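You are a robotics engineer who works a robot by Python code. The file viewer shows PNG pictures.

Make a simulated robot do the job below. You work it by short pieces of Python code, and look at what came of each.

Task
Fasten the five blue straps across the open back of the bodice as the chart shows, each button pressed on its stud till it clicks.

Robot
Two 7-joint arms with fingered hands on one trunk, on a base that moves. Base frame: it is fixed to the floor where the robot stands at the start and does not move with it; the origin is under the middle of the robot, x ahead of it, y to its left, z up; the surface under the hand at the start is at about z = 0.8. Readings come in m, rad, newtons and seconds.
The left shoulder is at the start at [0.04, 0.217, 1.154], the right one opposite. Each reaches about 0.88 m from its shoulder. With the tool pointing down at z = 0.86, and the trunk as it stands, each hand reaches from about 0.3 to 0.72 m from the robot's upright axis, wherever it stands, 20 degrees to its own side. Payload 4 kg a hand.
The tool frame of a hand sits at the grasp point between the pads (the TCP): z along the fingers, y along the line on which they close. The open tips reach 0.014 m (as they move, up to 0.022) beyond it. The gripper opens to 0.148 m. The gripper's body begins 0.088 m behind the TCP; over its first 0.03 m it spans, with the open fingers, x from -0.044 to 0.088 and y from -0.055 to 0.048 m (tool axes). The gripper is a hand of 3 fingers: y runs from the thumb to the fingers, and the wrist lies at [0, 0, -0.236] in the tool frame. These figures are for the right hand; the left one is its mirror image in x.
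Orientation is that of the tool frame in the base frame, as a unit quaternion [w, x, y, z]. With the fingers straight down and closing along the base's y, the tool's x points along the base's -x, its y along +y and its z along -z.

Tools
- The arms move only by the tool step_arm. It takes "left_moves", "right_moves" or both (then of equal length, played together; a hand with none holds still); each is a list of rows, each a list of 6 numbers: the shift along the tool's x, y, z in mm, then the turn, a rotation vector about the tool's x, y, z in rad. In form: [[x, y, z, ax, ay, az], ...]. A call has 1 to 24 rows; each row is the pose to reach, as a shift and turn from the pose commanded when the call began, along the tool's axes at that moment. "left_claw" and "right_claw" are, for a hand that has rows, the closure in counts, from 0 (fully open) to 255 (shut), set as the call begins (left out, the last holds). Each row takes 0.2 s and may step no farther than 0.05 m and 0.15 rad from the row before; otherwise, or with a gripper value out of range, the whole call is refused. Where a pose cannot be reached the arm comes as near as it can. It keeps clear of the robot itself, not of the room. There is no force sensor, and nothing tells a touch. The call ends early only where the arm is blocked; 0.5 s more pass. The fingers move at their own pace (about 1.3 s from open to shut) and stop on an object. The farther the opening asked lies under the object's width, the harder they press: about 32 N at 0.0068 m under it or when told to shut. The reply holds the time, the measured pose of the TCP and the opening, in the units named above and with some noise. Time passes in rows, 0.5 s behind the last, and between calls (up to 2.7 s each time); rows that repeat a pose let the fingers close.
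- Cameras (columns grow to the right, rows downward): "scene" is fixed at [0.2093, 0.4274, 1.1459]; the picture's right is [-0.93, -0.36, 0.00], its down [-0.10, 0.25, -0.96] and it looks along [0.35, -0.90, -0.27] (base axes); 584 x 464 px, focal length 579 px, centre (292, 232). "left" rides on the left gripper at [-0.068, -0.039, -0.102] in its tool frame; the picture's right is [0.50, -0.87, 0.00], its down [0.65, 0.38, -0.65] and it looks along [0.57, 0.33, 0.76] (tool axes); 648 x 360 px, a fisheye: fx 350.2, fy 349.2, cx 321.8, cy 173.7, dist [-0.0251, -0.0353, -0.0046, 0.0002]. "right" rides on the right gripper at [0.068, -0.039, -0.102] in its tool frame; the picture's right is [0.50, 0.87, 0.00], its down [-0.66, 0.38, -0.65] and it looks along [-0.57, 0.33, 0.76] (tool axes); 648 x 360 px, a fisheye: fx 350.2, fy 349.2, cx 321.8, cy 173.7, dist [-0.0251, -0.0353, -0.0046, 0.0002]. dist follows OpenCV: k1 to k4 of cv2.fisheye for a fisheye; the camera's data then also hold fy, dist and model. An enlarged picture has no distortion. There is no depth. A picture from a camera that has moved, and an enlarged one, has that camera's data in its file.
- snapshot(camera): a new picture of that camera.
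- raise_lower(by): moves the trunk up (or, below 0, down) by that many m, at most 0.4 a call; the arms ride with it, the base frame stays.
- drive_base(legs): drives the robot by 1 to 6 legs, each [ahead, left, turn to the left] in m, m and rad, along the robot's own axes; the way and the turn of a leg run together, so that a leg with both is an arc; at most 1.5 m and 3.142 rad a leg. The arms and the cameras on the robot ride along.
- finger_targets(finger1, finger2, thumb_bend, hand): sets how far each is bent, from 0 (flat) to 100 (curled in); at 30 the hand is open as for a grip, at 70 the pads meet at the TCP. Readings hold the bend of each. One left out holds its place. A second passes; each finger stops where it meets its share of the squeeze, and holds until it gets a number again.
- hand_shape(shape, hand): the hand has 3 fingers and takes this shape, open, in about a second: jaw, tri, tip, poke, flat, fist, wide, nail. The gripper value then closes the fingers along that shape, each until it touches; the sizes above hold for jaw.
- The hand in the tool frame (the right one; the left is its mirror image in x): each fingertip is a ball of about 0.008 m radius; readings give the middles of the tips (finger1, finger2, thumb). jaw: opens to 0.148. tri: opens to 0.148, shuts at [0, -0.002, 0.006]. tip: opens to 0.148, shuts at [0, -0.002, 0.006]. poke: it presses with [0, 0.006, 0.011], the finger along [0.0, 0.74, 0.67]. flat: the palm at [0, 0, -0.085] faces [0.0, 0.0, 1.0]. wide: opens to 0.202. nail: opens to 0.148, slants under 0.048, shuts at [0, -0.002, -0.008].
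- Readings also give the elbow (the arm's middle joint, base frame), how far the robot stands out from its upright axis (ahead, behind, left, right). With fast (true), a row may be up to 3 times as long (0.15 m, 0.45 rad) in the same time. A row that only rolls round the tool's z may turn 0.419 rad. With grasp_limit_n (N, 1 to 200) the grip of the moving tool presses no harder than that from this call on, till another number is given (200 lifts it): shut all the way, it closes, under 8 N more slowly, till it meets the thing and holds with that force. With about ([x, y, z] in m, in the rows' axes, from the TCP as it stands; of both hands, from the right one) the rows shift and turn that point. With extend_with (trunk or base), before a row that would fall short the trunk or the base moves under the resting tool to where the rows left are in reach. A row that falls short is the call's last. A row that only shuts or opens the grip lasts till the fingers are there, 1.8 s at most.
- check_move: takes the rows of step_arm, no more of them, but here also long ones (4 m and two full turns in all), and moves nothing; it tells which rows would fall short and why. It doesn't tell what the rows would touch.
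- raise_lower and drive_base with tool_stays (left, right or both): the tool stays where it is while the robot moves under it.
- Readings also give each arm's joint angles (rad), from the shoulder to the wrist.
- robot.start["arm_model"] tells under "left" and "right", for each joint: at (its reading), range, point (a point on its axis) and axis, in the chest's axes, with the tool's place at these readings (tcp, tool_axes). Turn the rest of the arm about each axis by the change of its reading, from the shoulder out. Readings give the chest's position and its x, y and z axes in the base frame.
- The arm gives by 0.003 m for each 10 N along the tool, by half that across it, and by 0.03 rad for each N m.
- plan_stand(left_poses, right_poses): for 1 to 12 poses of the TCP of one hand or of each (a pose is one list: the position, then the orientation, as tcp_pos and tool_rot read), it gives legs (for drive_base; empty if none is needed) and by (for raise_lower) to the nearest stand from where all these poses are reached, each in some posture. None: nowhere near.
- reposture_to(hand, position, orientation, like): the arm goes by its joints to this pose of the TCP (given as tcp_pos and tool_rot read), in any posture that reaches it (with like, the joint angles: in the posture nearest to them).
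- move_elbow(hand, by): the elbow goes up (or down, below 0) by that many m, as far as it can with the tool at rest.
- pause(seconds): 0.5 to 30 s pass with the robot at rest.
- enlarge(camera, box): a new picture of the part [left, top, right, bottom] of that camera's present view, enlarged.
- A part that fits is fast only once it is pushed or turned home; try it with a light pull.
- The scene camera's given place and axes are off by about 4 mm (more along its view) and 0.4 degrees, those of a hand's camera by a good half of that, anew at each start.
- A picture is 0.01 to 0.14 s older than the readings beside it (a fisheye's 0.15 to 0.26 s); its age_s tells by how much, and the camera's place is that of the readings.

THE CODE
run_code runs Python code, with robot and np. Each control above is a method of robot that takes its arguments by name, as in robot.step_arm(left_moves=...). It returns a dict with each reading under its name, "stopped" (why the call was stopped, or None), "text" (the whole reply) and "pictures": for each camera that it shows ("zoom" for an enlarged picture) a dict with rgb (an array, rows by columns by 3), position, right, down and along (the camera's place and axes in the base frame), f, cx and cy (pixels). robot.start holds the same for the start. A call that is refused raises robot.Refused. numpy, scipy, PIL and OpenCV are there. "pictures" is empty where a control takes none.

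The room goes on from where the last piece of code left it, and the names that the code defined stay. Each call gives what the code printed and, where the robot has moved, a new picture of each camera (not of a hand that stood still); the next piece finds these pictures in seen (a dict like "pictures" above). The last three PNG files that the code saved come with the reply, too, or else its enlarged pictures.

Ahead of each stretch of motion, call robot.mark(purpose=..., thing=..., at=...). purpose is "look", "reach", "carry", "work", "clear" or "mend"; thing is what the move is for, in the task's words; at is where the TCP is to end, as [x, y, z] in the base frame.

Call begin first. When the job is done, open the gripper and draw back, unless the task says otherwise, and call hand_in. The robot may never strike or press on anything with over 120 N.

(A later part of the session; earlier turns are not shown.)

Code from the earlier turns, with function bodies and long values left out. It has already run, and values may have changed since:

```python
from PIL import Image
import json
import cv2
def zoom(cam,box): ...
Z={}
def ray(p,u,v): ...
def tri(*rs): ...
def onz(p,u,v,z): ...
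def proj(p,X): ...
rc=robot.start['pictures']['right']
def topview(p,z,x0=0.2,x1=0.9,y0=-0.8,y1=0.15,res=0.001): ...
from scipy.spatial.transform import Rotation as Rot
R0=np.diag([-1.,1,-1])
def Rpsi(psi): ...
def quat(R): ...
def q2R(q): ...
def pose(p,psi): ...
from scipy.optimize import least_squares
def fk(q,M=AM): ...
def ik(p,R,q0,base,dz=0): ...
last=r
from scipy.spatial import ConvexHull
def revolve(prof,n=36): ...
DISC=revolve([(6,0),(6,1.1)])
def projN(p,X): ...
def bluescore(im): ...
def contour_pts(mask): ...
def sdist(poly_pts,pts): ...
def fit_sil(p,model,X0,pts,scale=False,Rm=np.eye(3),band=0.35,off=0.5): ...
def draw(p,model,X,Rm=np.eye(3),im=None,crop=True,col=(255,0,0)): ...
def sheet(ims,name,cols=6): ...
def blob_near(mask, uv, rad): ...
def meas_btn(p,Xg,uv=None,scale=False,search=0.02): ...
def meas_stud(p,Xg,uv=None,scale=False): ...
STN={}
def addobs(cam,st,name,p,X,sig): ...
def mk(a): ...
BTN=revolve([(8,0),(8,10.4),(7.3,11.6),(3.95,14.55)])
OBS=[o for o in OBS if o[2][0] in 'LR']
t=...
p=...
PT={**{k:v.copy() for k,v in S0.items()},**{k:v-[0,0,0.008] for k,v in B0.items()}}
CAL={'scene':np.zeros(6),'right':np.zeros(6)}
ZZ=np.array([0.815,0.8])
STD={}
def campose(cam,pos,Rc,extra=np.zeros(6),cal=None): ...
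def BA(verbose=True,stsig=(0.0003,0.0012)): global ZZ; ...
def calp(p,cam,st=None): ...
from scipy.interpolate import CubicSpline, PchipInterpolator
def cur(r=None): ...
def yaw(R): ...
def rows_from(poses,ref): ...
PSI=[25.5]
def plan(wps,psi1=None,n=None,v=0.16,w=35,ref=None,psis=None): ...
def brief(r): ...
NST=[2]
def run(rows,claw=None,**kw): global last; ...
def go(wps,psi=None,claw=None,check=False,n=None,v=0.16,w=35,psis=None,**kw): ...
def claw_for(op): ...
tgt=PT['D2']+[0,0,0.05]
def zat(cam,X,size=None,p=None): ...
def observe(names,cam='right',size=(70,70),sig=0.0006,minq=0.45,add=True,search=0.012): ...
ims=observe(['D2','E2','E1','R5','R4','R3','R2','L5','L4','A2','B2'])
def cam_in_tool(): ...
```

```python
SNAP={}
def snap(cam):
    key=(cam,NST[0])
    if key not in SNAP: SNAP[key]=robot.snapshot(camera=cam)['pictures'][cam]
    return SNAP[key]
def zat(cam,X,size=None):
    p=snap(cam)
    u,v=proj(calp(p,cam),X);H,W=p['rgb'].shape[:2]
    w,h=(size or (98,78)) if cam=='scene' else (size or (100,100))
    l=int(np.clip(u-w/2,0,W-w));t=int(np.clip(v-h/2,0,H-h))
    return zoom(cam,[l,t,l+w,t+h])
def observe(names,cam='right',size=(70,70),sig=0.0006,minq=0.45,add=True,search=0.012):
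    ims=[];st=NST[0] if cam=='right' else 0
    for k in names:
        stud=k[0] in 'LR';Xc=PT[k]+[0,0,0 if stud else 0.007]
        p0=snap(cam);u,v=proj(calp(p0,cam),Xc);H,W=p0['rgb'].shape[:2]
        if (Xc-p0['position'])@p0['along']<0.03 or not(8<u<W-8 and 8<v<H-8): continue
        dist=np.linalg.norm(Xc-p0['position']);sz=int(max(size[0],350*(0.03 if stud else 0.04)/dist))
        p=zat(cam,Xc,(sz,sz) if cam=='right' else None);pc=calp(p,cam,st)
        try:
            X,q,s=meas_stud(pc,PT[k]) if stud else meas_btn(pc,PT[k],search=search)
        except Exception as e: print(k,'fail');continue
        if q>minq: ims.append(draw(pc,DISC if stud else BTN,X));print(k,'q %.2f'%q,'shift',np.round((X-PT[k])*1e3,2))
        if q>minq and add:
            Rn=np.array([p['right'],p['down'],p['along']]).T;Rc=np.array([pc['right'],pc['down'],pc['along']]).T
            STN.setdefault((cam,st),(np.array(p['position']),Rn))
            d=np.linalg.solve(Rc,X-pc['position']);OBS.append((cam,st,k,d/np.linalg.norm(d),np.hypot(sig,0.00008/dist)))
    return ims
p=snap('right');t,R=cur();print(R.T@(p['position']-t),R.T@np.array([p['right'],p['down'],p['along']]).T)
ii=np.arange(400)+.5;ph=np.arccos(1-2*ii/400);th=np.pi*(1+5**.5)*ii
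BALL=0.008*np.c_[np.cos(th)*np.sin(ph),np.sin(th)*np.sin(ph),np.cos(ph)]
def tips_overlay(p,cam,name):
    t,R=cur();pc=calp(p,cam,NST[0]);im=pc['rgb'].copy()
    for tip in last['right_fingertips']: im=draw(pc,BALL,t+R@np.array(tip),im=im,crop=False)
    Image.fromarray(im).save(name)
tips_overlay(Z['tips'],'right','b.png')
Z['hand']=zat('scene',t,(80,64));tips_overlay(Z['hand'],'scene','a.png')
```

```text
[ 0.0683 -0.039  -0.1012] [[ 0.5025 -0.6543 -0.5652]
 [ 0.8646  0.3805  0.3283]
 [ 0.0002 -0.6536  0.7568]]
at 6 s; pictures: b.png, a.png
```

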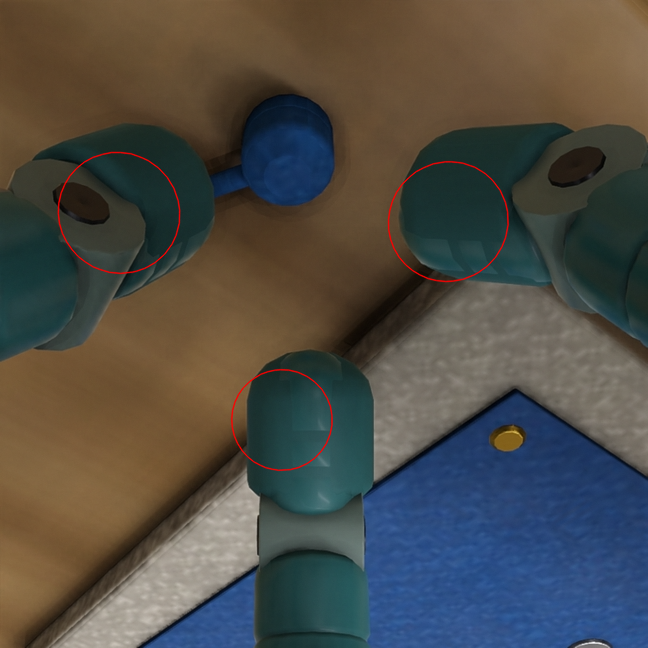

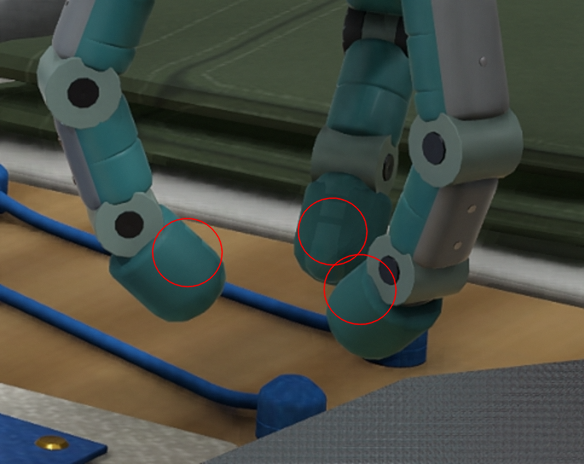

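```python
import glob
print(sorted(glob.glob('*'))[:60])
im=Image.open('027_zoom.png');print(im.info)
print({k:v for k,v in Z['tips'].items() if k!='rgb'})
```

```text
['a.png', 'b.png', 'fit.png', 'now.json', 'pics', 'printed.txt', 't1.png', 't2.png']
Traceback (most recent call last):
  File "code19", line 4, in <module>
    im=Image.open('027_zoom.png');print(im.info)
FileNotFoundError: [Errno 2] No such file or directory: '027_zoom.png'
at 6 s; pictures: none, as the robot has not moved
```

```python
fs=sorted(glob.glob('pics/*'));print(fs[:5],len(fs))
f=[a for a in fs if '027_' in a];print(f)
if f:
    im=Image.open(f[0]);print(im.info)
print({k:v for k,v in Z['tips'].items() if k!='rgb'})
```

```text
['pics/000_left.json', 'pics/000_left.png', 'pics/000_right.json', 'pics/000_right.png', 'pics/000_scene.json'] 114
['pics/027_zoom.json', 'pics/027_zoom.png']
Traceback (most recent call last):
  File "code20", line 5, in <module>
    im=Image.open(f[0]);print(im.info)
PIL.UnidentifiedImageError: cannot identify image file 'pics/027_zoom.json'
at 6 s; pictures: none, as the robot has not moved
```

```python
d=json.load(open('pics/027_zoom.json'));print(d)
p=dict(Z['blk']);p.update(f=d['f'],cx=d['cx'],cy=d['cy'],rgb=np.array(Image.open('pics/027_zoom.png').convert('RGB')))
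H2=p
t2=np.array([0.5397,-0.2929,1.0198]);R2=q2R([-0.001,-0.22,0.976,0.002]);tips2=np.array([[0.0709,0.0409,0.0069],[-0.0715,0.0409,0.0062],[0.0,-0.0828,0.0063]])
pc=calp(p,'scene');im=p['rgb'].copy()
for tip in tips2: im=draw(pc,BALL,t2+R2@tip,im=im,crop=False);print(projN(pc,t2+R2@tip))
Image.fromarray(im[280:464,80:500]).resize((1260,552),Image.LANCZOS).save('a.png')
t0=np.array(robot.start['right_tcp_pos']);Rr0=q2R(robot.start['right_tool_rot'])
im=cv2.resize(rc['rgb'],None,fx=2,fy=2,interpolation=cv2.INTER_CUBIC)
for tip in tips2:
    uv=np.array([proj(rc,t0+Rr0@tip+b) for b in BALL])*2;h=ConvexHull(uv)
    cv2.polylines(im,[np.round(uv[h.vertices]).astype('i4')],True,(255,0,0),1)
Image.fromarray(im).save('b.png')
```

```text
{'position': [0.2093, 0.4274, 1.1459], 'right': [-0.9313, -0.3643, 0.0], 'down': [-0.0968, 0.2476, -0.964], 'along': [0.3512, -0.8978, -0.2658], 'f': 1679.5, 'cx': 370.3, 'cy': 585.8, 'age_s': 0.031}
[446.0145 400.6621]
[127.9116 403.1799]
[283.4266 362.7304]
at 6 s; pictures: a.png, b.png
```

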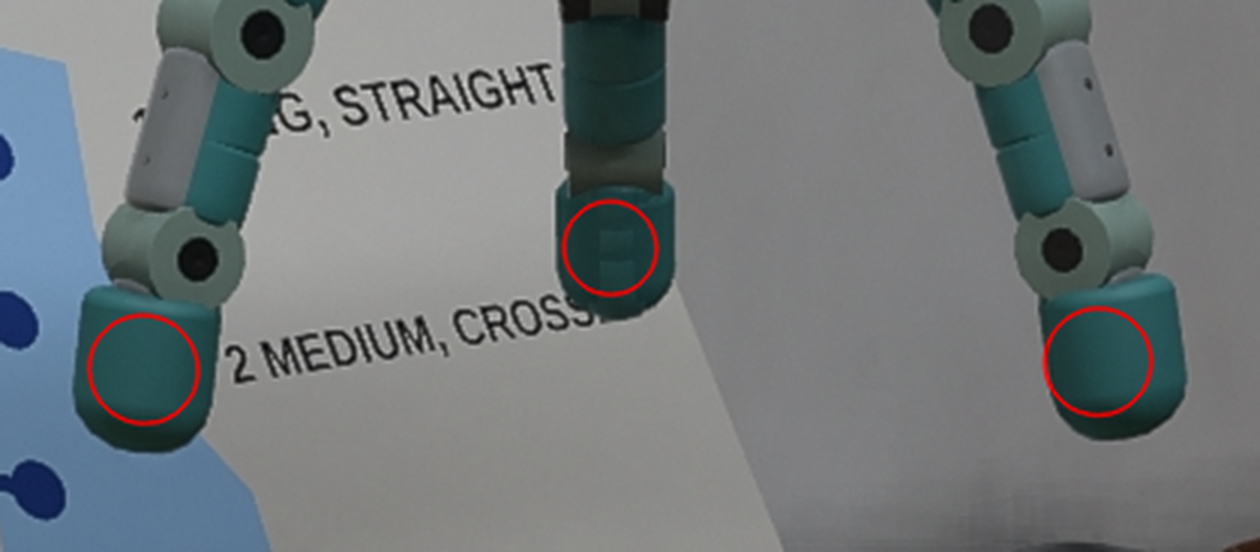

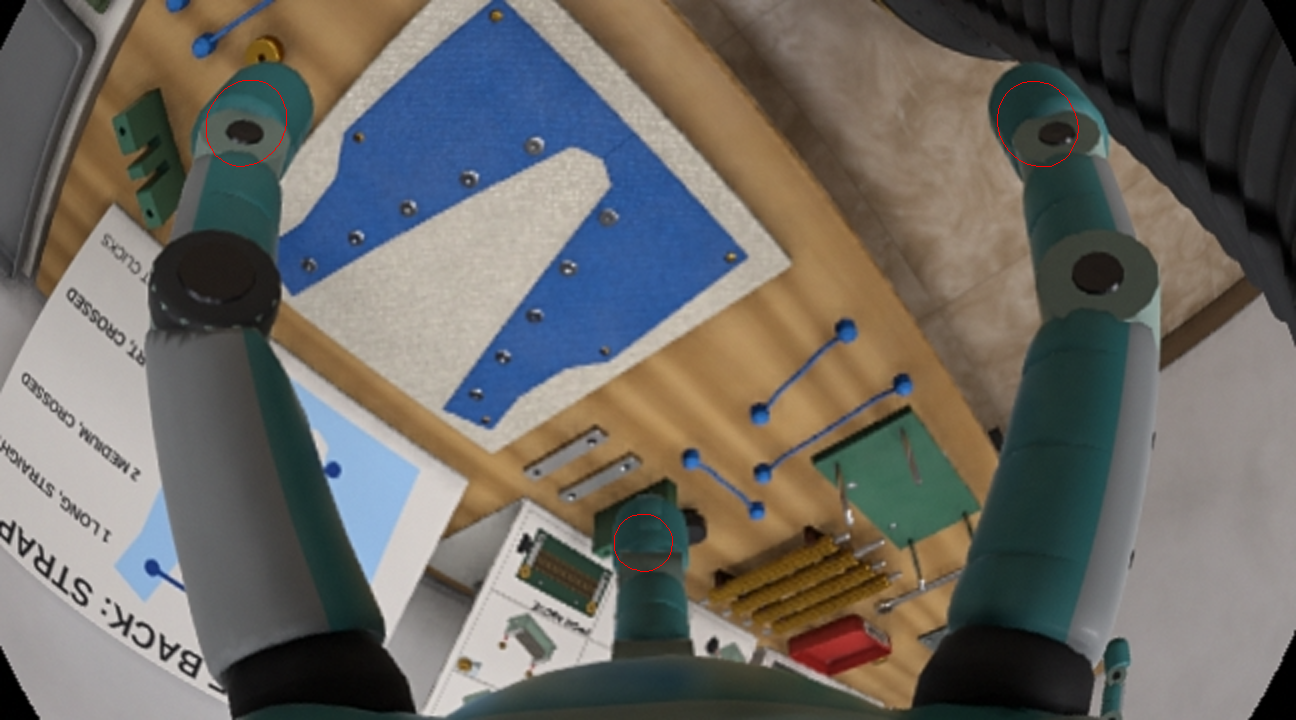

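```python
def camdir(p,u,v):
    o,d=ray(p,u,v);Rc=np.array([p['right'],p['down'],p['along']]).T;d=np.linalg.solve(Rc,d);return d/np.linalg.norm(d)
t3,R3=cur()
def tipT(r,z): return [np.array([r*np.cos(a),r*np.sin(a),z]) for a in np.radians([30,150,-90])]
FIX=[]
for T,uv in zip(tipT(0.0254,0.0058),[(474,204),(310.5,412),(140,200)]): FIX.append(('right',3,t3+R3@T,camdir(Z['tips'],*uv),0.005))
for T,uv in zip(tipT(0.082,0.0062),[(1049,120),(653,532),(254,120)]): FIX.append(('right',0,t0+Rr0@T,camdir(rc,uv[0]/2,uv[1]/2),0.007))
for T,uv in zip(tipT(0.082,0.0062),[(451.3,403),(128.7,407.3),(285.3,366.7)]): FIX.append(('scene',0,t2+R2@T,camdir(H2,*uv),0.0015))
for T,uv in zip(tipT(0.0254,0.0058)[:2],[(367,318),(183,280)]): FIX.append(('scene',0,t3+R3@T,camdir(Z['hand'],*uv),0.0015))
def BA(verbose=True,stsig=(0.0005,0.0015)):
    global ZZ
    names=sorted({o[2] for o in OBS});sts=sorted({(o[0],o[1]) for o in OBS if o[0]!='scene'})
    x0=np.r_[CAL['scene'],CAL['right'],ZZ,np.concatenate([PT[n][:2] for n in names]),np.concatenate([STD.get(s,np.zeros(6)) for s in sts])]
    ni={n:i for i,n in enumerate(names)};si={s:i for i,s in enumerate(sts)};o0=14+2*len(names)
    sg=np.array([[stsig[0]*(2 if s[1]==0 else 1)]*3+[stsig[1]*(2 if s[1]==0 else 1)]*3 for s in sts])
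    def un(x):
        P={n:np.r_[x[14+2*i:16+2*i],x[12] if n[0] in 'LR' else x[13]] for n,i in ni.items()}
        return {'scene':x[:6],'right':x[6:12]},P
    def f(x):
        cal,P=un(x);out=[];cp={}
        for key,(pos,Rc) in STN.items():
            if key[0]=='scene': cp[key]=campose(key[0],pos,Rc,cal=cal)
            elif key in si: cp[key]=campose(key[0],pos,Rc,x[o0+6*si[key]:o0+6*si[key]+6],cal)
        for cam,st,n,d,sig in OBS:
            o,Rc=cp[(cam,st)];v=Rc.T@(P[n]-o);v/=np.linalg.norm(v);out.append((v-d)/sig)
        for cam,st,X,d,sig in FIX:
            o,Rc=campose(cam,*STN[(cam,st)],cal=cal);v=Rc.T@(X-o);v/=np.linalg.norm(v);out.append((v-d)/sig)
        out.append(x[:3]/np.array([0.003,0.003,0.008]));out.append(x[3:6]/0.006)
        out.append(x[6:9]/0.002);out.append(x[9:12]/0.004)
        out.append((x[o0:].reshape(-1,6)/sg).ravel())
        return np.concatenate(out)
    s=least_squares(f,x0,x_scale=1e-3,loss='soft_l1',f_scale=2.0)
    cal,P=un(s.x);CAL.update(cal);PT.update(P);ZZ=s.x[12:14].copy()
    for k,i in si.items(): STD[k]=s.x[o0+6*i:o0+6*i+6]
    sd=np.sqrt(np.diag(np.linalg.inv(s.jac.T@s.jac)));ff=f(s.x)
    res=np.linalg.norm(ff[:3*len(OBS)].reshape(-1,3),axis=1)
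    if verbose:
        print('scene',CAL['scene']*1e3,'\nright',CAL['right']*1e3,'sd',sd[6:12]*1e3,'\nz',ZZ,sd[12:14]*1e3,'rms',np.sqrt((res**2).mean()))
        print('worst',[(OBS[i][:3],round(float(res[i]),1)) for i in np.argsort(-res)[:4]])
        if verbose>1:
            print('fix',np.round(ff[3*len(OBS):3*len(OBS)+3*len(FIX)].reshape(-1,3)[:,:2],1).tolist())
            for n in names: print(n,PT[n],sd[14+2*ni[n]:16+2*ni[n]]*1e3)
            for k in sts: print(k,STD[k]*1e3)
BA(2)
```

```text
scene [-4.8507  3.3476  7.0334 -6.7433 -2.9005 -0.9656] 
right [-2.2223  1.9642 -2.8359  0.7049  3.217   1.6911] sd [0.4893 0.448  0.7188 1.8124 2.2292 1.8366] 
z [0.8119 0.7982] [0.6887 0.7237] rms 0.5748233414976853
worst [(('right', 2, 'A2'), 1.3), (('scene', 0, 'A1'), 1.1), (('right', 0, 'B1'), 1.1), (('right', 2, 'L2'), 1.0)]
fix [[-0.8, 0.2], [-1.3, -0.2], [0.6, 0.9], [-1.9, -0.0], [-0.6, 0.1], [1.9, -0.5], [-0.8, 0.3], [1.0, 0.1], [0.3, -0.0], [0.9, -2.9], [1.2, -2.1]]
A1 [ 0.5903 -0.1472  0.7982] [0.8437 1.0177]
A2 [ 0.4844 -0.1424  0.7982] [0.7781 0.9218]
B1 [ 0.6526 -0.0968  0.7982] [0.9951 1.1997]
B2 [ 0.5038 -0.0598  0.7982] [0.9222 1.111 ]
C1 [ 0.7033 -0.0664  0.7982] [1.122  1.3352]
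C2 [ 0.667  -0.1659  0.7982] [0.9371 1.0935]
D1 [ 0.49   -0.6508  0.7982] [0.8659 1.0249]
D2 [ 0.353  -0.5301  0.7982] [0.5863 0.6376]
E1 [ 0.4645 -0.6854  0.7982] [0.8842 1.0516]
E2 [ 0.3386 -0.5982  0.7982] [0.6593 0.7886]
L1 [ 0.6785 -0.3623  0.8119] [0.829  0.9227]
L2 [ 0.6304 -0.3585  0.8119] [0.7278 0.8369]
L3 [ 0.5819 -0.3538  0.8119] [0.6726 0.7877]
L4 [ 0.5331 -0.351   0.8119] [0.5939 0.7139]
L5 [ 0.4849 -0.3461  0.8119] [0.5593 0.6754]
R1 [ 0.6209 -0.5219  0.8119] [0.8329 0.8824]
R2 [ 0.5811 -0.4937  0.8119] [0.7283 0.7746]
R3 [ 0.5412 -0.4665  0.8119] [0.6469 0.7347]
R4 [ 0.5018 -0.4373  0.8119] [0.5698 0.6532]
R5 [ 0.4618 -0.41    0.8119] [0.526  0.6141]
('right', 0) [-0.1511 -0.0532 -1.065   1.8113 -1.5152 -0.6148]
('right', 2) [ 0.1457 -0.53   -0.816   1.2239  0.4393  0.1809]
('right', 3) [ 0.2803  0.4007  0.1002 -1.057   1.1883  0.106 ]
at 6 s; pictures: none, as the robot has not moved
```

```python
r=go([[PT['D2'][0],PT['D2'][1],0.8145]],n=4)
Z['tips']=zoom('right',[240,90,410,260]);tips_overlay(Z['tips'],'right','b.png')
Z['hand']=zat('scene',cur()[0],(80,64));tips_overlay(Z['hand'],'scene','a.png')
sheet(observe(['D2','E2','R5','R4','L4','A2','B2','E1']),'fit.png')
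```

```text
t 7.8 tcp [ 0.3528 -0.5312  0.8146] yaw -11.3 z-axis [ 0.0002  0.002  -1.    ] open 0.035 stopped None
  tips [[0.0212, 0.0135, 0.006], [-0.0214, 0.0119, 0.005], [0.0003, -0.0254, 0.006]] q [0.956, 2.354, -1.567, 2.328, -1.852, 1.121, 1.873] elbow [0.1295, -0.5944, 1.2107] trunk [-0.245, 0.261]
D2 q 0.88 shift [-0.53  0.59 -0.2 ]
E2 q 0.81 shift [-0.53  0.32 -0.43]
R5 q 0.70 shift [-0.37  0.74  0.38]
R4 q 0.61 shift [-0.33  0.92  0.34]
L4 q 0.76 shift [-0.38  0.76  0.55]
A2 q 0.67 shift [-0.6   0.49  0.59]
B2 q 0.69 shift [-0.01  0.4   1.61]
E1 q 0.78 shift [ 0.02 -0.04 -0.03]
at 8 s; pictures: scene, right, b.png, a.png, fit.png
```

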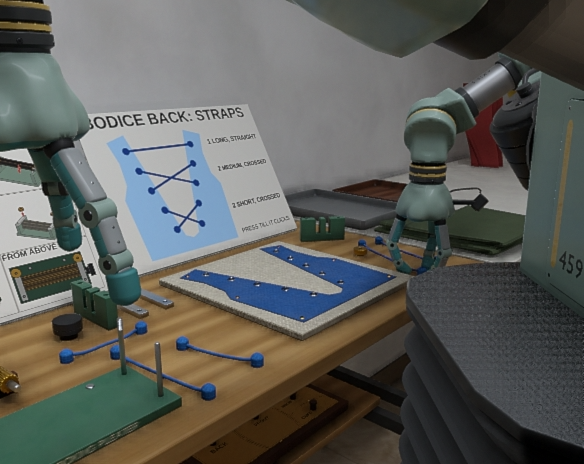

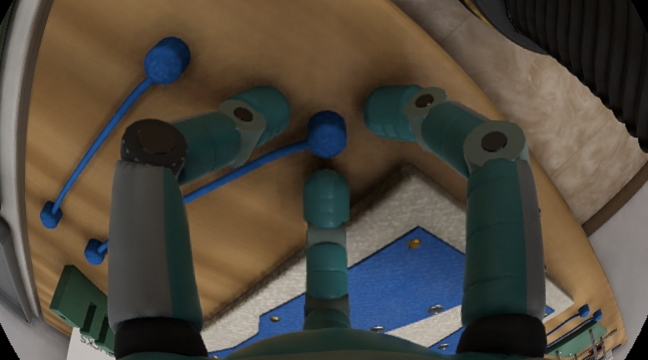

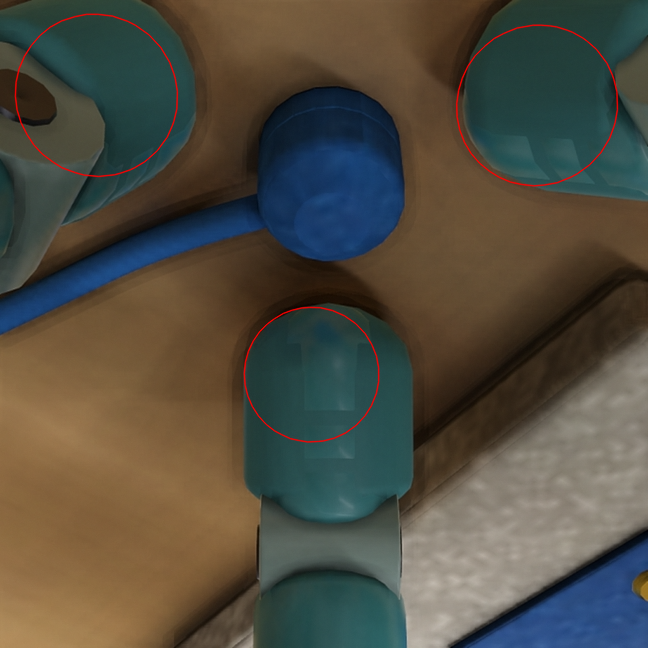

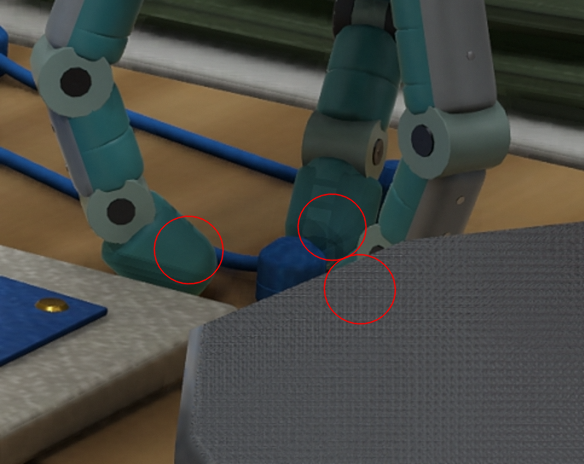

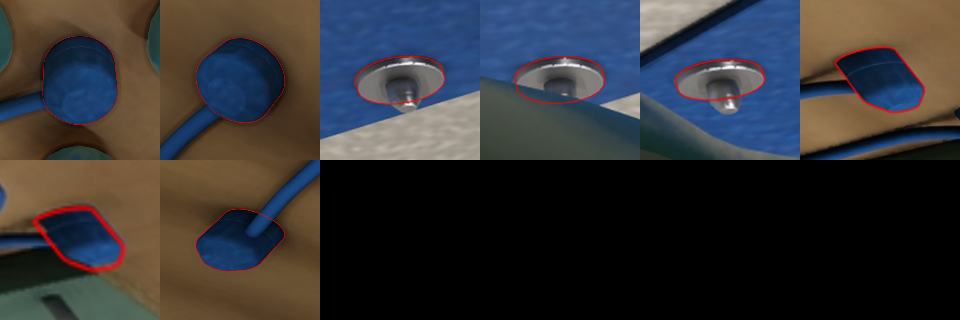

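```python
s=robot.snapshot(camera='right');print(s['text']);print({k:v for k,v in s['pictures']['right'].items() if k!='rgb'})
print({k:v for k,v in Z['tips'].items() if k!='rgb'})
print({k:v for k,v in seen['right'].items() if k!='rgb'})
a=zoom('right',[240,90,410,260]);tips_overlay(a,'right','b.png')
b=zat('scene',cur()[0],(80,64));tips_overlay(b,'scene','a.png')
print(np.abs(a['rgb'].astype(int)-Z['tips']['rgb']).mean(),np.abs(b['rgb'].astype(int)-Z['hand']['rgb']).mean())
print(last['text'])
```

```text
taken
{'position': array([ 0.2778, -0.5557,  0.9162]), 'right': array([-0.3204,  0.9473,  0.0047]), 'down': array([0.7176, 0.2395, 0.6539]), 'along': array([ 0.6184,  0.2129, -0.7565]), 'f': 350.2, 'cx': 321.8, 'cy': 173.7, 'fy': 349.2, 'dist': array([-0.0251, -0.0353, -0.0046,  0.0002]), 'model': 'fisheye', 'age_s': 0.223}
{'position': array([ 0.2778, -0.5557,  0.9162]), 'right': array([-0.3204,  0.9473,  0.0047]), 'down': array([0.7176, 0.2395, 0.6539]), 'along': array([ 0.6184,  0.2129, -0.7565]), 'f': 1271.2, 'cx': 311.1, 'cy': 318.4, 'age_s': 0.223}
{'position': array([ 0.2778, -0.5557,  0.9162]), 'right': array([-0.3204,  0.9473,  0.0047]), 'down': array([0.7176, 0.2395, 0.6539]), 'along': array([ 0.6184,  0.2129, -0.7565]), 'f': 350.2, 'cx': 321.8, 'cy': 173.7, 'fy': 349.2, 'dist': array([-0.0251, -0.0353, -0.0046,  0.0002]), 'model': 'fisheye', 'age_s': 0.223}
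1.6364430917543058 0.7983991202172886
time_s: 7.8
left_tcp_pos: [0.535, 0.1245, 1.0052]
left_tool_rot: [-0.001, -0.22, 0.975, 0.001]
left_opening: 0.148
left_shape: jaw
left_bend: [30.0, 30.0, 30.0]
left_fingertips: [[-0.0706, 0.0412, 0.0063], [0.0707, 0.0409, 0.0059], [0.0001, -0.0819, 0.0052]]
left_joint angles: [1.981, 0.096, -1.703, 1.251, -1.805, 1.976, -1.08]
left_elbow: [0.3016, 0.2803, 1.2171]
right_tcp_pos: [0.3528, -0.5312, 0.8146]
right_tool_rot: [0.0, 0.098, 0.995, 0.001]
right_opening: 0.035
right_shape: jaw
right_bend: [61.0, 61.0, 60.0]
right_fingertips: [[0.0212, 0.0135, 0.006], [-0.0214, 0.0119, 0.005], [0.0003, -0.0254, 0.006]]
right_joint angles: [0.956, 2.354, -1.567, 2.328, -1.852, 1.121, 1.873]
right_elbow: [0.1295, -0.5944, 1.2107]
right joints allow a turn about the tool's z of: [1.222, -4.887]
trunk travel left (down, up): [-0.245, 0.261]
robot x, y, heading: [0.0564, -0.0781, 0.445]
stands out: [0.616, 0.276, 0.288, 0.595]
chest position: [0.0578, -0.08, 1.0752]
chest axes: [[0.9034, 0.4288, -0.0025], [-0.4288, 0.9034, 0.0019], [0.0031, -0.0006, 1.0]]
at 8 s; pictures: b.png, a.png
```

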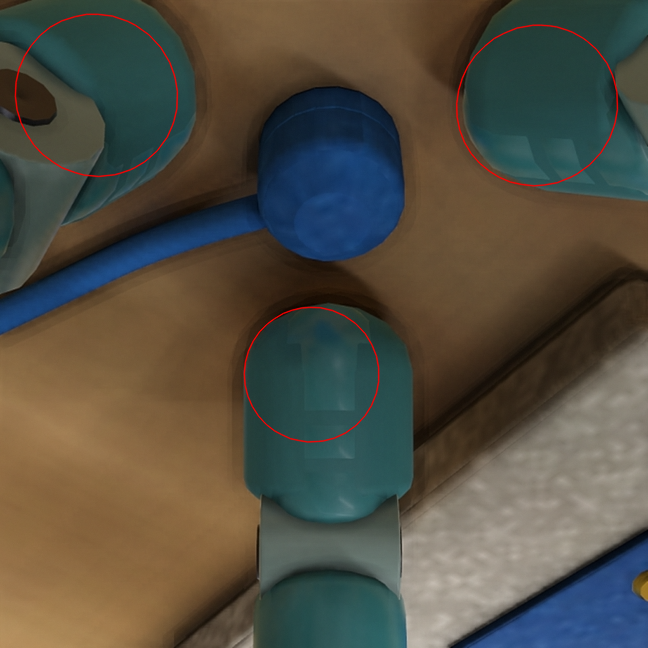

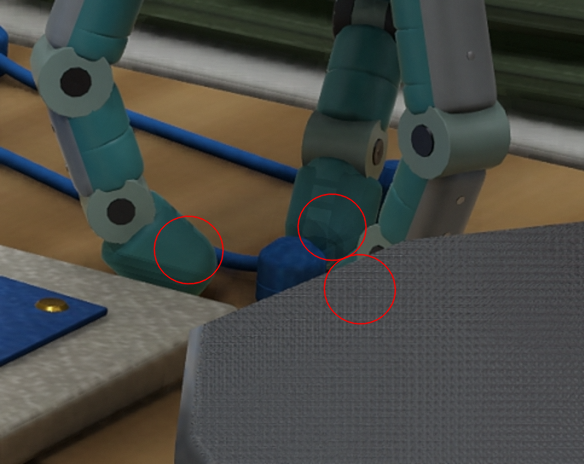

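```python
BA(1)
robot.mark(purpose='reach',thing='button of the long strap',at=list(cur()[0]))
r=run([[0,0,0,0,0,0]],claw=255)
Z['tips']=zoom('right',[266,75,386,195]);tips_overlay(Z['tips'],'right','b.png')
Z['hand']=zat('scene',cur()[0],(80,64));tips_overlay(Z['hand'],'scene','a.png')
print(r['right_bend'])
```

```text
scene [-5.5724  3.3052  7.2249 -6.818  -1.9623 -0.7829] 
right [-2.15    2.0739 -2.6707  1.3976  2.6919  2.1642] sd [0.4634 0.4344 0.6883 1.6783 1.9769 1.7372] 
z [0.8119 0.7983] [0.6258 0.655 ] rms 0.6545559968128196
worst [(('right', 4, 'B2'), 2.2), (('right', 2, 'A2'), 1.5), (('scene', 0, 'A1'), 1.1), (('right', 2, 'L2'), 1.1)]
t 8.7 tcp [ 0.3526 -0.531   0.8147] yaw -11.3 z-axis [-0.0018  0.0022 -1.    ] open 0.0178 stopped None
  tips [[0.0148, 0.0076, 0.0057], [-0.0141, 0.0079, 0.0062], [-0.0001, -0.0162, 0.0055]] q [0.956, 2.354, -1.567, 2.328, -1.85, 1.121, 1.873] elbow [0.1295, -0.5944, 1.2107] trunk [-0.245, 0.261]
[66.0, 66.0, 65.0]
at 9 s; pictures: scene, right, b.png, a.png
```

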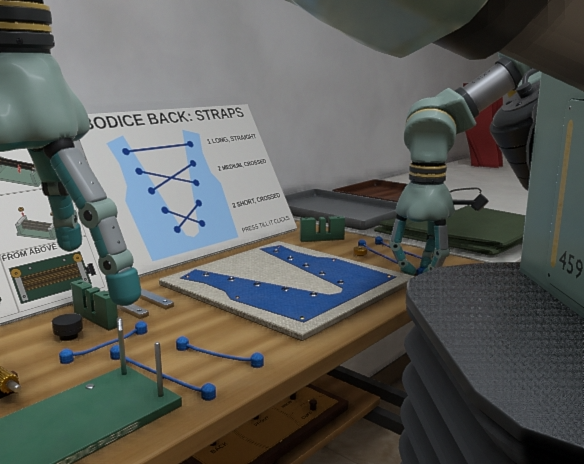

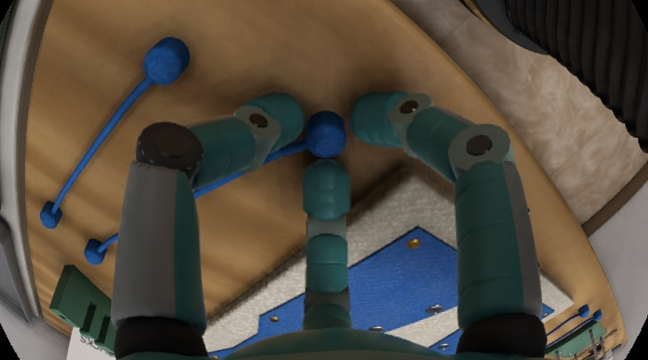

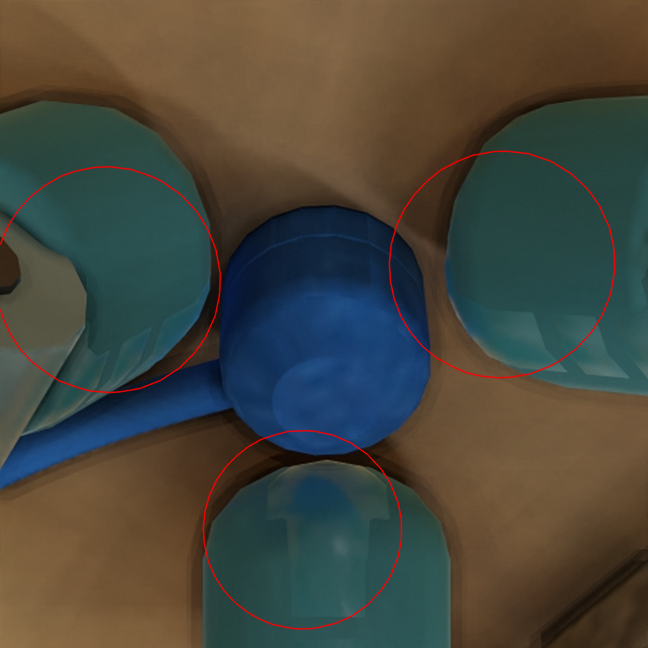

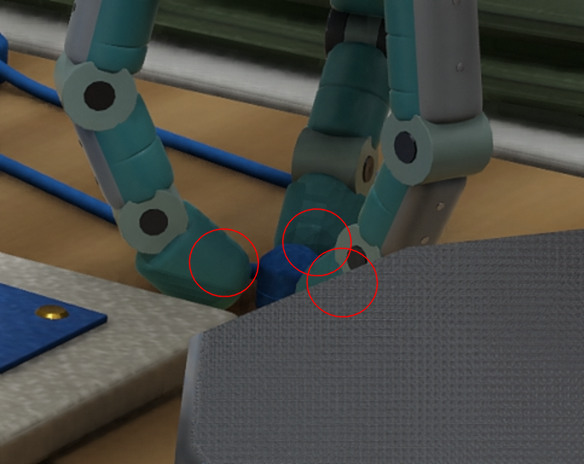

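```python
s=robot.snapshot(camera='right');print({k:v for k,v in s.items() if k!='pictures'})
Z['tips']=zoom('right',[266,75,386,195]);tips_overlay(Z['tips'],'right','b.png')
Z['hand']=zat('scene',cur()[0],(80,64));tips_overlay(Z['hand'],'scene','a.png')
```

```text
{'stopped': None, 'text': 'taken', 'taken': ''}
at 9 s; pictures: b.png, a.png
```

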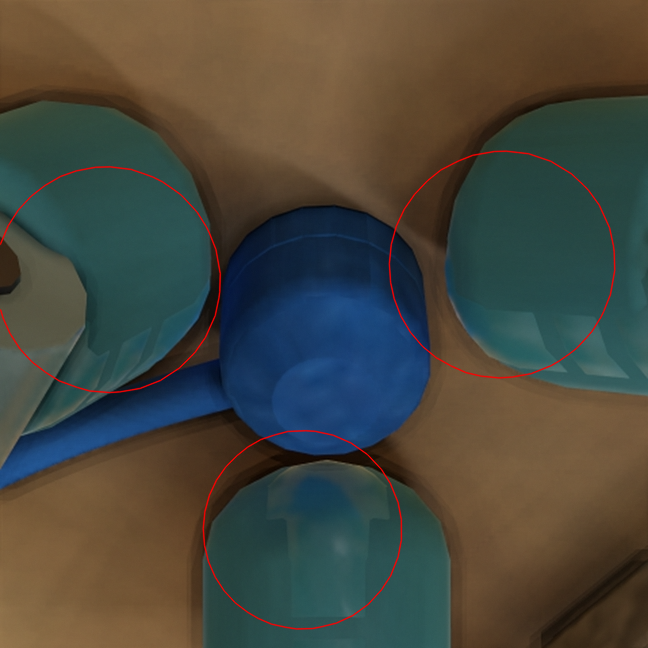

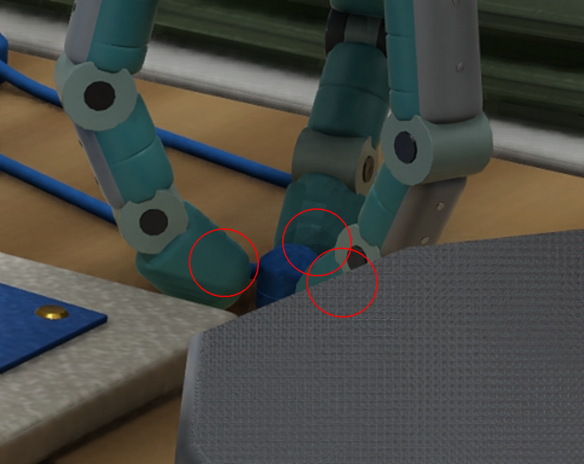

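```python
def wait(s=0.5):
    global last
    last=robot.pause(seconds=s);NST[0]+=1;brief(last);return last
r=wait(0.5);print(r['right_bend'])
Z['tips']=zoom('right',[266,75,386,195]);tips_overlay(Z['tips'],'right','b.png')
Z['hand']=zat('scene',cur()[0],(80,64));tips_overlay(Z['hand'],'scene','a.png')
```

```text
t 9.2 tcp [ 0.3526 -0.5309  0.8145] yaw -11.3 z-axis [-0.0018  0.0022 -1.    ] open 0.0127 stopped None
  tips [[0.0122, 0.0056, 0.0055], [-0.0101, 0.0059, 0.0051], [0.0006, -0.0141, 0.0052]] q [0.956, 2.354, -1.567, 2.327, -1.85, 1.121, 1.873] elbow [0.1295, -0.5944, 1.2107] trunk [-0.245, 0.261]
[68.0, 68.0, 66.0]
at 9 s; pictures: scene, right, b.png, a.png
```

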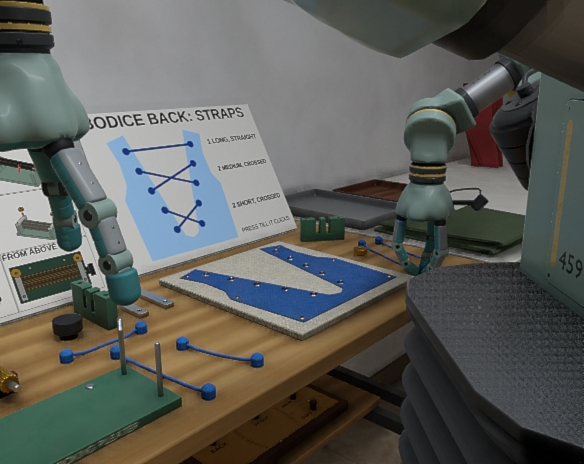

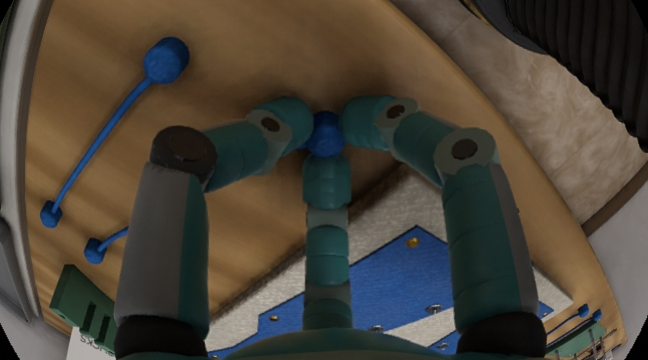

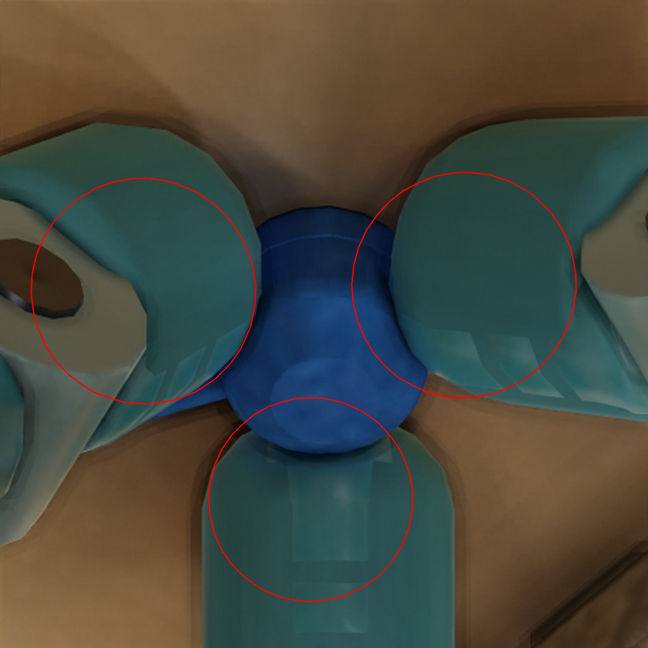

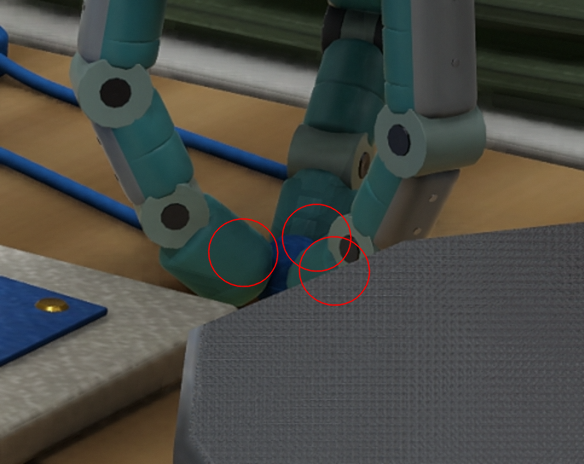

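```python
def bg(im):
    f=im.astype(float)+2
    return (f[...,2]-f[...,1])/(f[...,2]+f[...,1])
def held(Xg=None,name='h.png'):
    p=zoom('right',[266,75,386,195]);pc=calp(p,'right');t,R=cur()
    im=pc['rgb'];m=cv2.GaussianBlur(bg(im),(0,0),1)>0.15
    pts=contour_pts(m);Xg=t+R@np.array([0,0,0.0163]) if Xg is None else Xg
    X,q,sz=fit_sil(pc,BTN,Xg,pts,Rm=R@R0,band=0.15)
    Image.fromarray(draw(pc,BTN,X,R@R0,crop=False)).save(name)
    return R.T@(X-t),q,pc
hb,q,pc=held();print(hb,q)
tv=topview(calp(Z['r1'],'right',0),ZZ[0],0.42,0.76,-0.60,-0.26,0.0004)
Image.fromarray(tv).save('t1.png')
```

```text
[0.0004 0.0006 0.0163] 0.5230326620986425
at 9 s; pictures: h.png, t1.png
```

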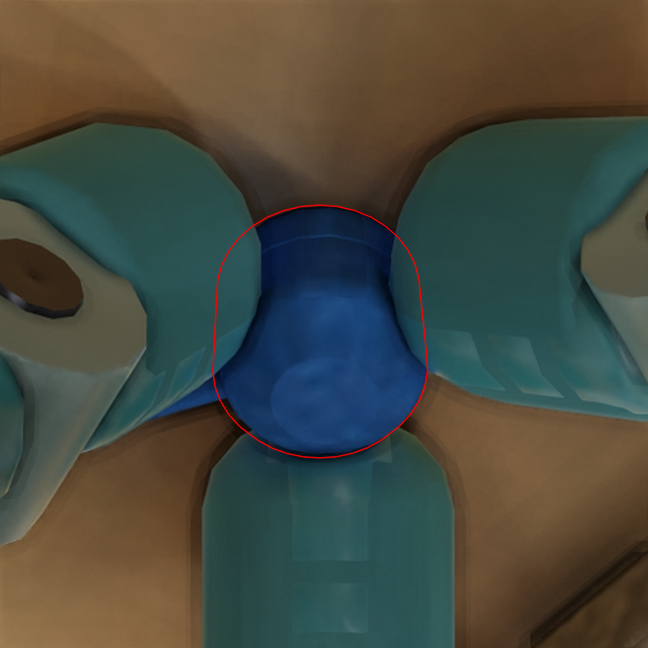

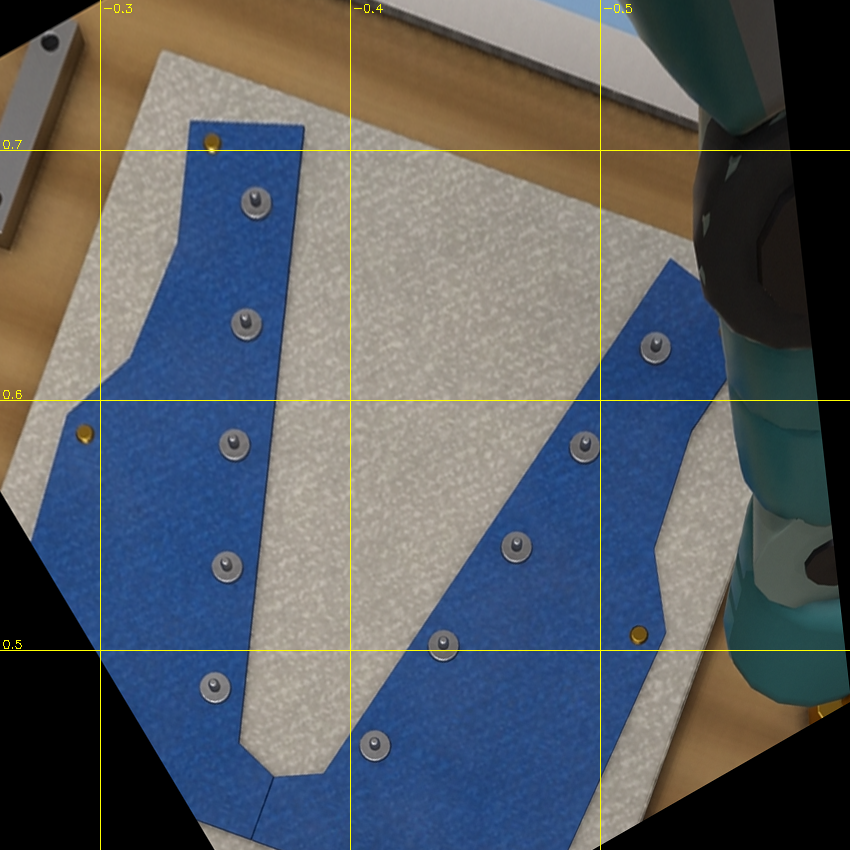

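```python
def mj(t): t=np.clip(t,0,1);return t**3*(10-15*t+6*t*t)
def ev(az): return np.array([np.cos(np.radians(az)),np.sin(np.radians(az)),0.])
def azi(a,b): return np.degrees(np.arctan2(b[1]-a[1],b[0]-a[0]))
def plan_carry(free,H,psi1,T_lift=2.0,t_c=1.7,n=24,ztop=None):
    p0,Rr=cur();y0=yaw(Rr);y0+=360*np.round((PSI[0]-y0)/360)
    u=p0-free;u[2]=0;L=np.linalg.norm(u);u/=L
    th=np.radians(np.linspace(90,12,14));rho=L-0.012*(1-np.sin(th))
    W=np.array([[free[0],free[1],p0[2]]+r*(np.sin(a)*u+np.cos(a)*np.array([0,0,1.])) for a,r in zip(th,rho)])
    top=np.r_[free[:2]+0.02*u[:2],H[2] if ztop is None else ztop]
    W=np.vstack([W[:-3],(W[-1]+top)/2+[0,0,-0.008],top])
    s=np.r_[0,np.cumsum(np.linalg.norm(np.diff(W,axis=0),axis=1))];sp=PchipInterpolator(s,W,axis=0)
    T=n*0.2;out=[]
    for t in np.arange(1,n+1)*0.2:
        a=0.5-0.5*np.cos(np.pi*min(t/T_lift,1));b=mj((t-t_c)/(T-t_c))
        c=0.5-0.5*np.cos(np.pi*np.clip((t-t_c+0.4)/(T-t_c+0.4),0,1))
        out.append((sp(a*s[-1])+b*(np.array(H)-top),Rpsi(y0+(psi1-y0)*c)))
    return out
def steps(poses):
    P=[cur()]+poses
    return max(np.linalg.norm(a[0]-b[0]) for a,b in zip(P,P[1:])),max(np.linalg.norm(Rot.from_matrix(a[1].T@b[1]).as_rotvec()) for a,b in zip(P,P[1:]))
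az=azi(PT['R1'],PT['L1']);coff=azi(PT['D2'],PT['D1'])-yaw(cur()[1]);psi1=az-coff
H=PT['L1']+0.014*ev(az);H[2]=1.025
poses=plan_carry(PT['D1'],H,psi1,T_lift=2.2,t_c=1.6)
print(az,coff,psi1,H,steps(poses))
for p,R in poses: print(p,round(yaw(R)))
print(robot.check_move(right_moves=rows_from(poses,cur()))['text'])
```

```text
70.08627959608295 -30.132308521425806 100.21858811750874 [ 0.683  -0.3492  1.025 ] (np.float64(0.04125405856417042), np.float64(0.16891574478937008))
[ 0.3527 -0.531   0.8203] -11
[ 0.3537 -0.5318  0.8371] -11
[ 0.3579 -0.5355  0.863 ] -11
[ 0.3676 -0.544   0.8946] -11
[ 0.3842 -0.5585  0.9266] -11
[ 0.4069 -0.5783  0.9537] -11
[ 0.4332 -0.6013  0.9726] -10
[ 0.4593 -0.6241  0.9859] -8
[ 0.4711 -0.6333  1.0016] -4
[ 0.4774 -0.6323  1.0185] 2
[ 0.4847 -0.6233  1.025 ] 9
[ 0.4961 -0.6076  1.025 ] 17
[ 0.5121 -0.5855  1.025 ] 25
[ 0.5319 -0.5581  1.025 ] 35
[ 0.5546 -0.5267  1.025 ] 44
[ 0.5788 -0.4933  1.025 ] 54
[ 0.603  -0.4599  1.025 ] 64
[ 0.6257 -0.4285  1.025 ] 72
[ 0.6455 -0.4011  1.025 ] 80
[ 0.6615 -0.379   1.025 ] 87
[ 0.6729 -0.3632  1.025 ] 93
[ 0.6797 -0.3538  1.025 ] 97
[ 0.6826 -0.3498  1.025 ] 99
[ 0.683  -0.3492  1.025 ] 100
every row is in reach
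right fingertips at the last pose, as now bent (base frame): [[0.679, -0.36, 1.022], [0.676, -0.34, 1.022], [0.697, -0.346, 1.022]]
at 9 s; pictures: scene
```

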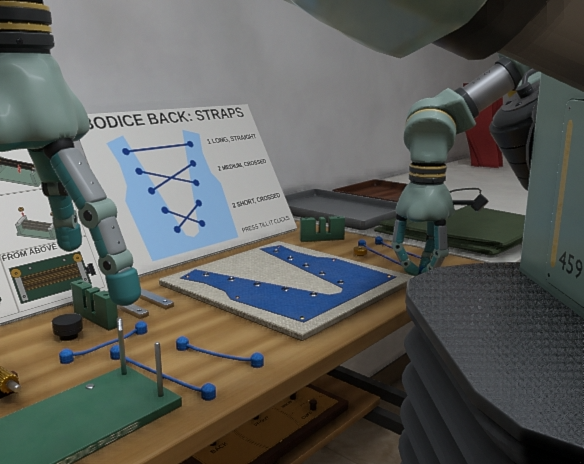

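```python
def trap(t,a=0.22):
    t=float(np.clip(t,0,1));v=1/(1-a)
    return v*t*t/(2*a) if t<a else (1-v*(1-t)**2/(2*a) if t>1-a else v*(t-a/2))
def plan_carry(free,H,psi1,T_lift=2.0,t_c=1.7,n=24,ztop=None,t_y=None):
    p0,Rr=cur();y0=yaw(Rr);y0+=360*np.round((PSI[0]-y0)/360)
    u=p0-free;u[2]=0;L=np.linalg.norm(u);u/=L
    th=np.radians(np.linspace(90,12,14));rho=L-0.012*(1-np.sin(th))
    W=np.array([[free[0],free[1],p0[2]]+r*(np.sin(a)*u+np.cos(a)*np.array([0,0,1.])) for a,r in zip(th,rho)])
    top=np.r_[free[:2]+0.02*u[:2],H[2] if ztop is None else ztop]
    W=np.vstack([W[:-3],(W[-1]+top)/2+[0,0,-0.008],top])
    s=np.r_[0,np.cumsum(np.linalg.norm(np.diff(W,axis=0),axis=1))];sp=PchipInterpolator(s,W,axis=0)
    T=n*0.2;out=[];t_y=t_c-0.4 if t_y is None else t_y
    for t in np.arange(1,n+1)*0.2:
        a=0.5-0.5*np.cos(np.pi*min(t/T_lift,1));b=mj((t-t_c)/(T-t_c))
        c=trap((t-t_y)/(T-t_y))
        out.append((sp(a*s[-1])+b*(np.array(H)-top),Rpsi(y0+(psi1-y0)*c)))
    return out
poses=plan_carry(PT['D1'],H,psi1,T_lift=2.2,t_c=1.7,t_y=1.2);print(steps(poses))
robot.mark(purpose='carry',thing='long strap',at=list(PT['R1']+[0,0,0.018]))
r=run(rows_from(poses,cur()));PSI[0]=psi1
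Z['hang']=zoom('scene',[130,130,330,290])
hb,q,pc=held();print(hb,q)
Image.fromarray(Z['hang']['rgb']).save('a.png')
```

```text
(np.float64(0.04282258060522546), np.float64(0.13856794946314077))
t 14.6 tcp [ 0.6838 -0.3486  1.025 ] yaw 100.0 z-axis [ 0.0013  0.0015 -1.    ] open 0.014 stopped None
  tips [[0.0098, 0.006, 0.0043], [-0.0095, 0.0055, 0.0047], [-0.0004, -0.0132, 0.0053]] q [-0.426, 2.321, 0.168, 1.382, -1.335, 1.665, -0.26] elbow [0.4144, -0.4389, 1.2914] trunk [-0.245, 0.261]
[-0.0007 -0.0026  0.0169] 0.34291774086899607
at 15 s; pictures: scene, right, h.png, a.png
```

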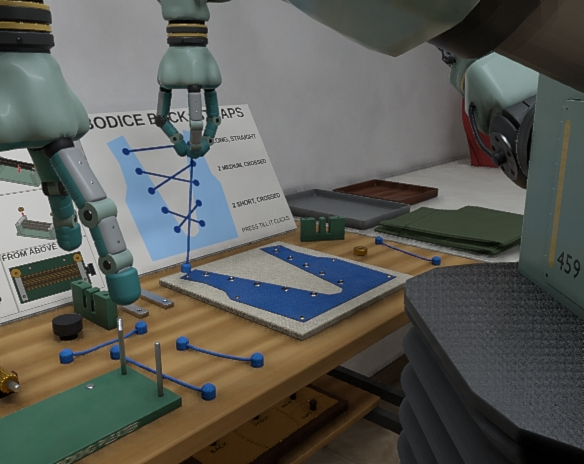

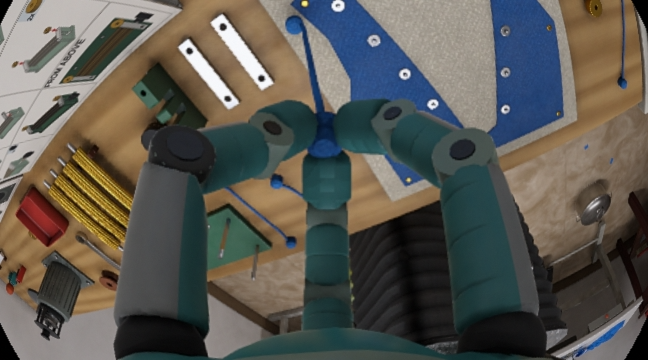

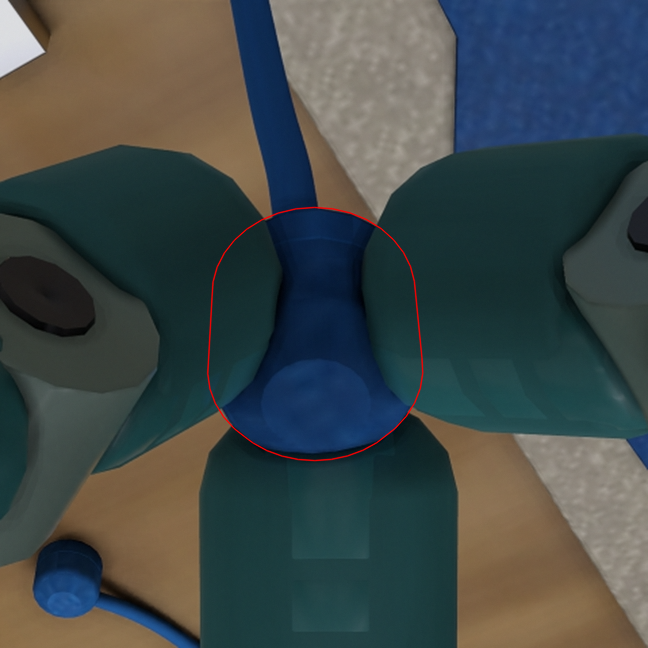

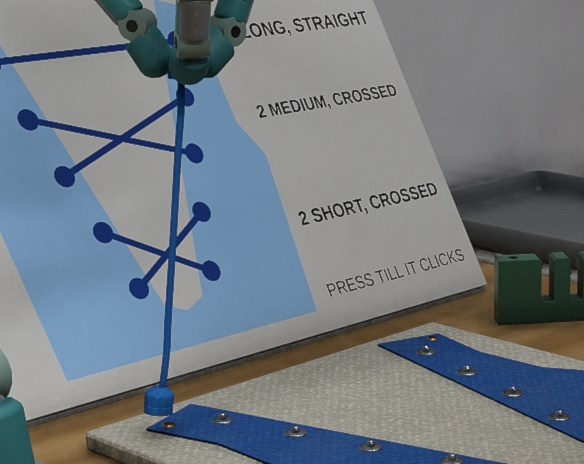

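```python
p=snap('right');t,R=cur();print(R.T@(p['position']-t),'\n',R.T@np.array([p['right'],p['down'],p['along']]).T,p['age_s'])
print(last['right_tool_rot'])
a=zoom('scene',[160,240,220,288]);b=zoom('right',[265,0,355,90])
Image.fromarray(a['rgb']).save('a.png');Image.fromarray(b['rgb']).save('b.png')
Zh=(a,b)
sheet(observe(['L1','L2','L3','L4','L5','R3','R4','R5','A1','A2','B2','E2']),'fit.png')
```

```text
[ 0.0676 -0.0418 -0.1014] 
 [[ 0.4998 -0.658  -0.5631]
 [ 0.8662  0.3777  0.3275]
 [-0.0028 -0.6513  0.7587]] 0.231
[-0.001, 0.766, -0.643, 0.0]
L2 q 0.90 shift [0.04 0.17 0.01]
L3 q 0.89 shift [ 0.16  0.22 -0.04]
L4 q 0.83 shift [ 0.13  0.06 -0.07]
R3 q 0.88 shift [ 0.01 -0.13  0.02]
R4 q 0.85 shift [ 0.08 -0.15 -0.04]
R5 q 0.87 shift [-0.03 -0.03  0.03]
A1 q 0.85 shift [ 0.75  0.38 -0.05]
B2 q 0.75 shift [0.34 0.42 0.18]
E2 q 0.66 shift [-0.08 -0.77  0.53]
at 16 s; pictures: a.png, b.png, fit.png
```

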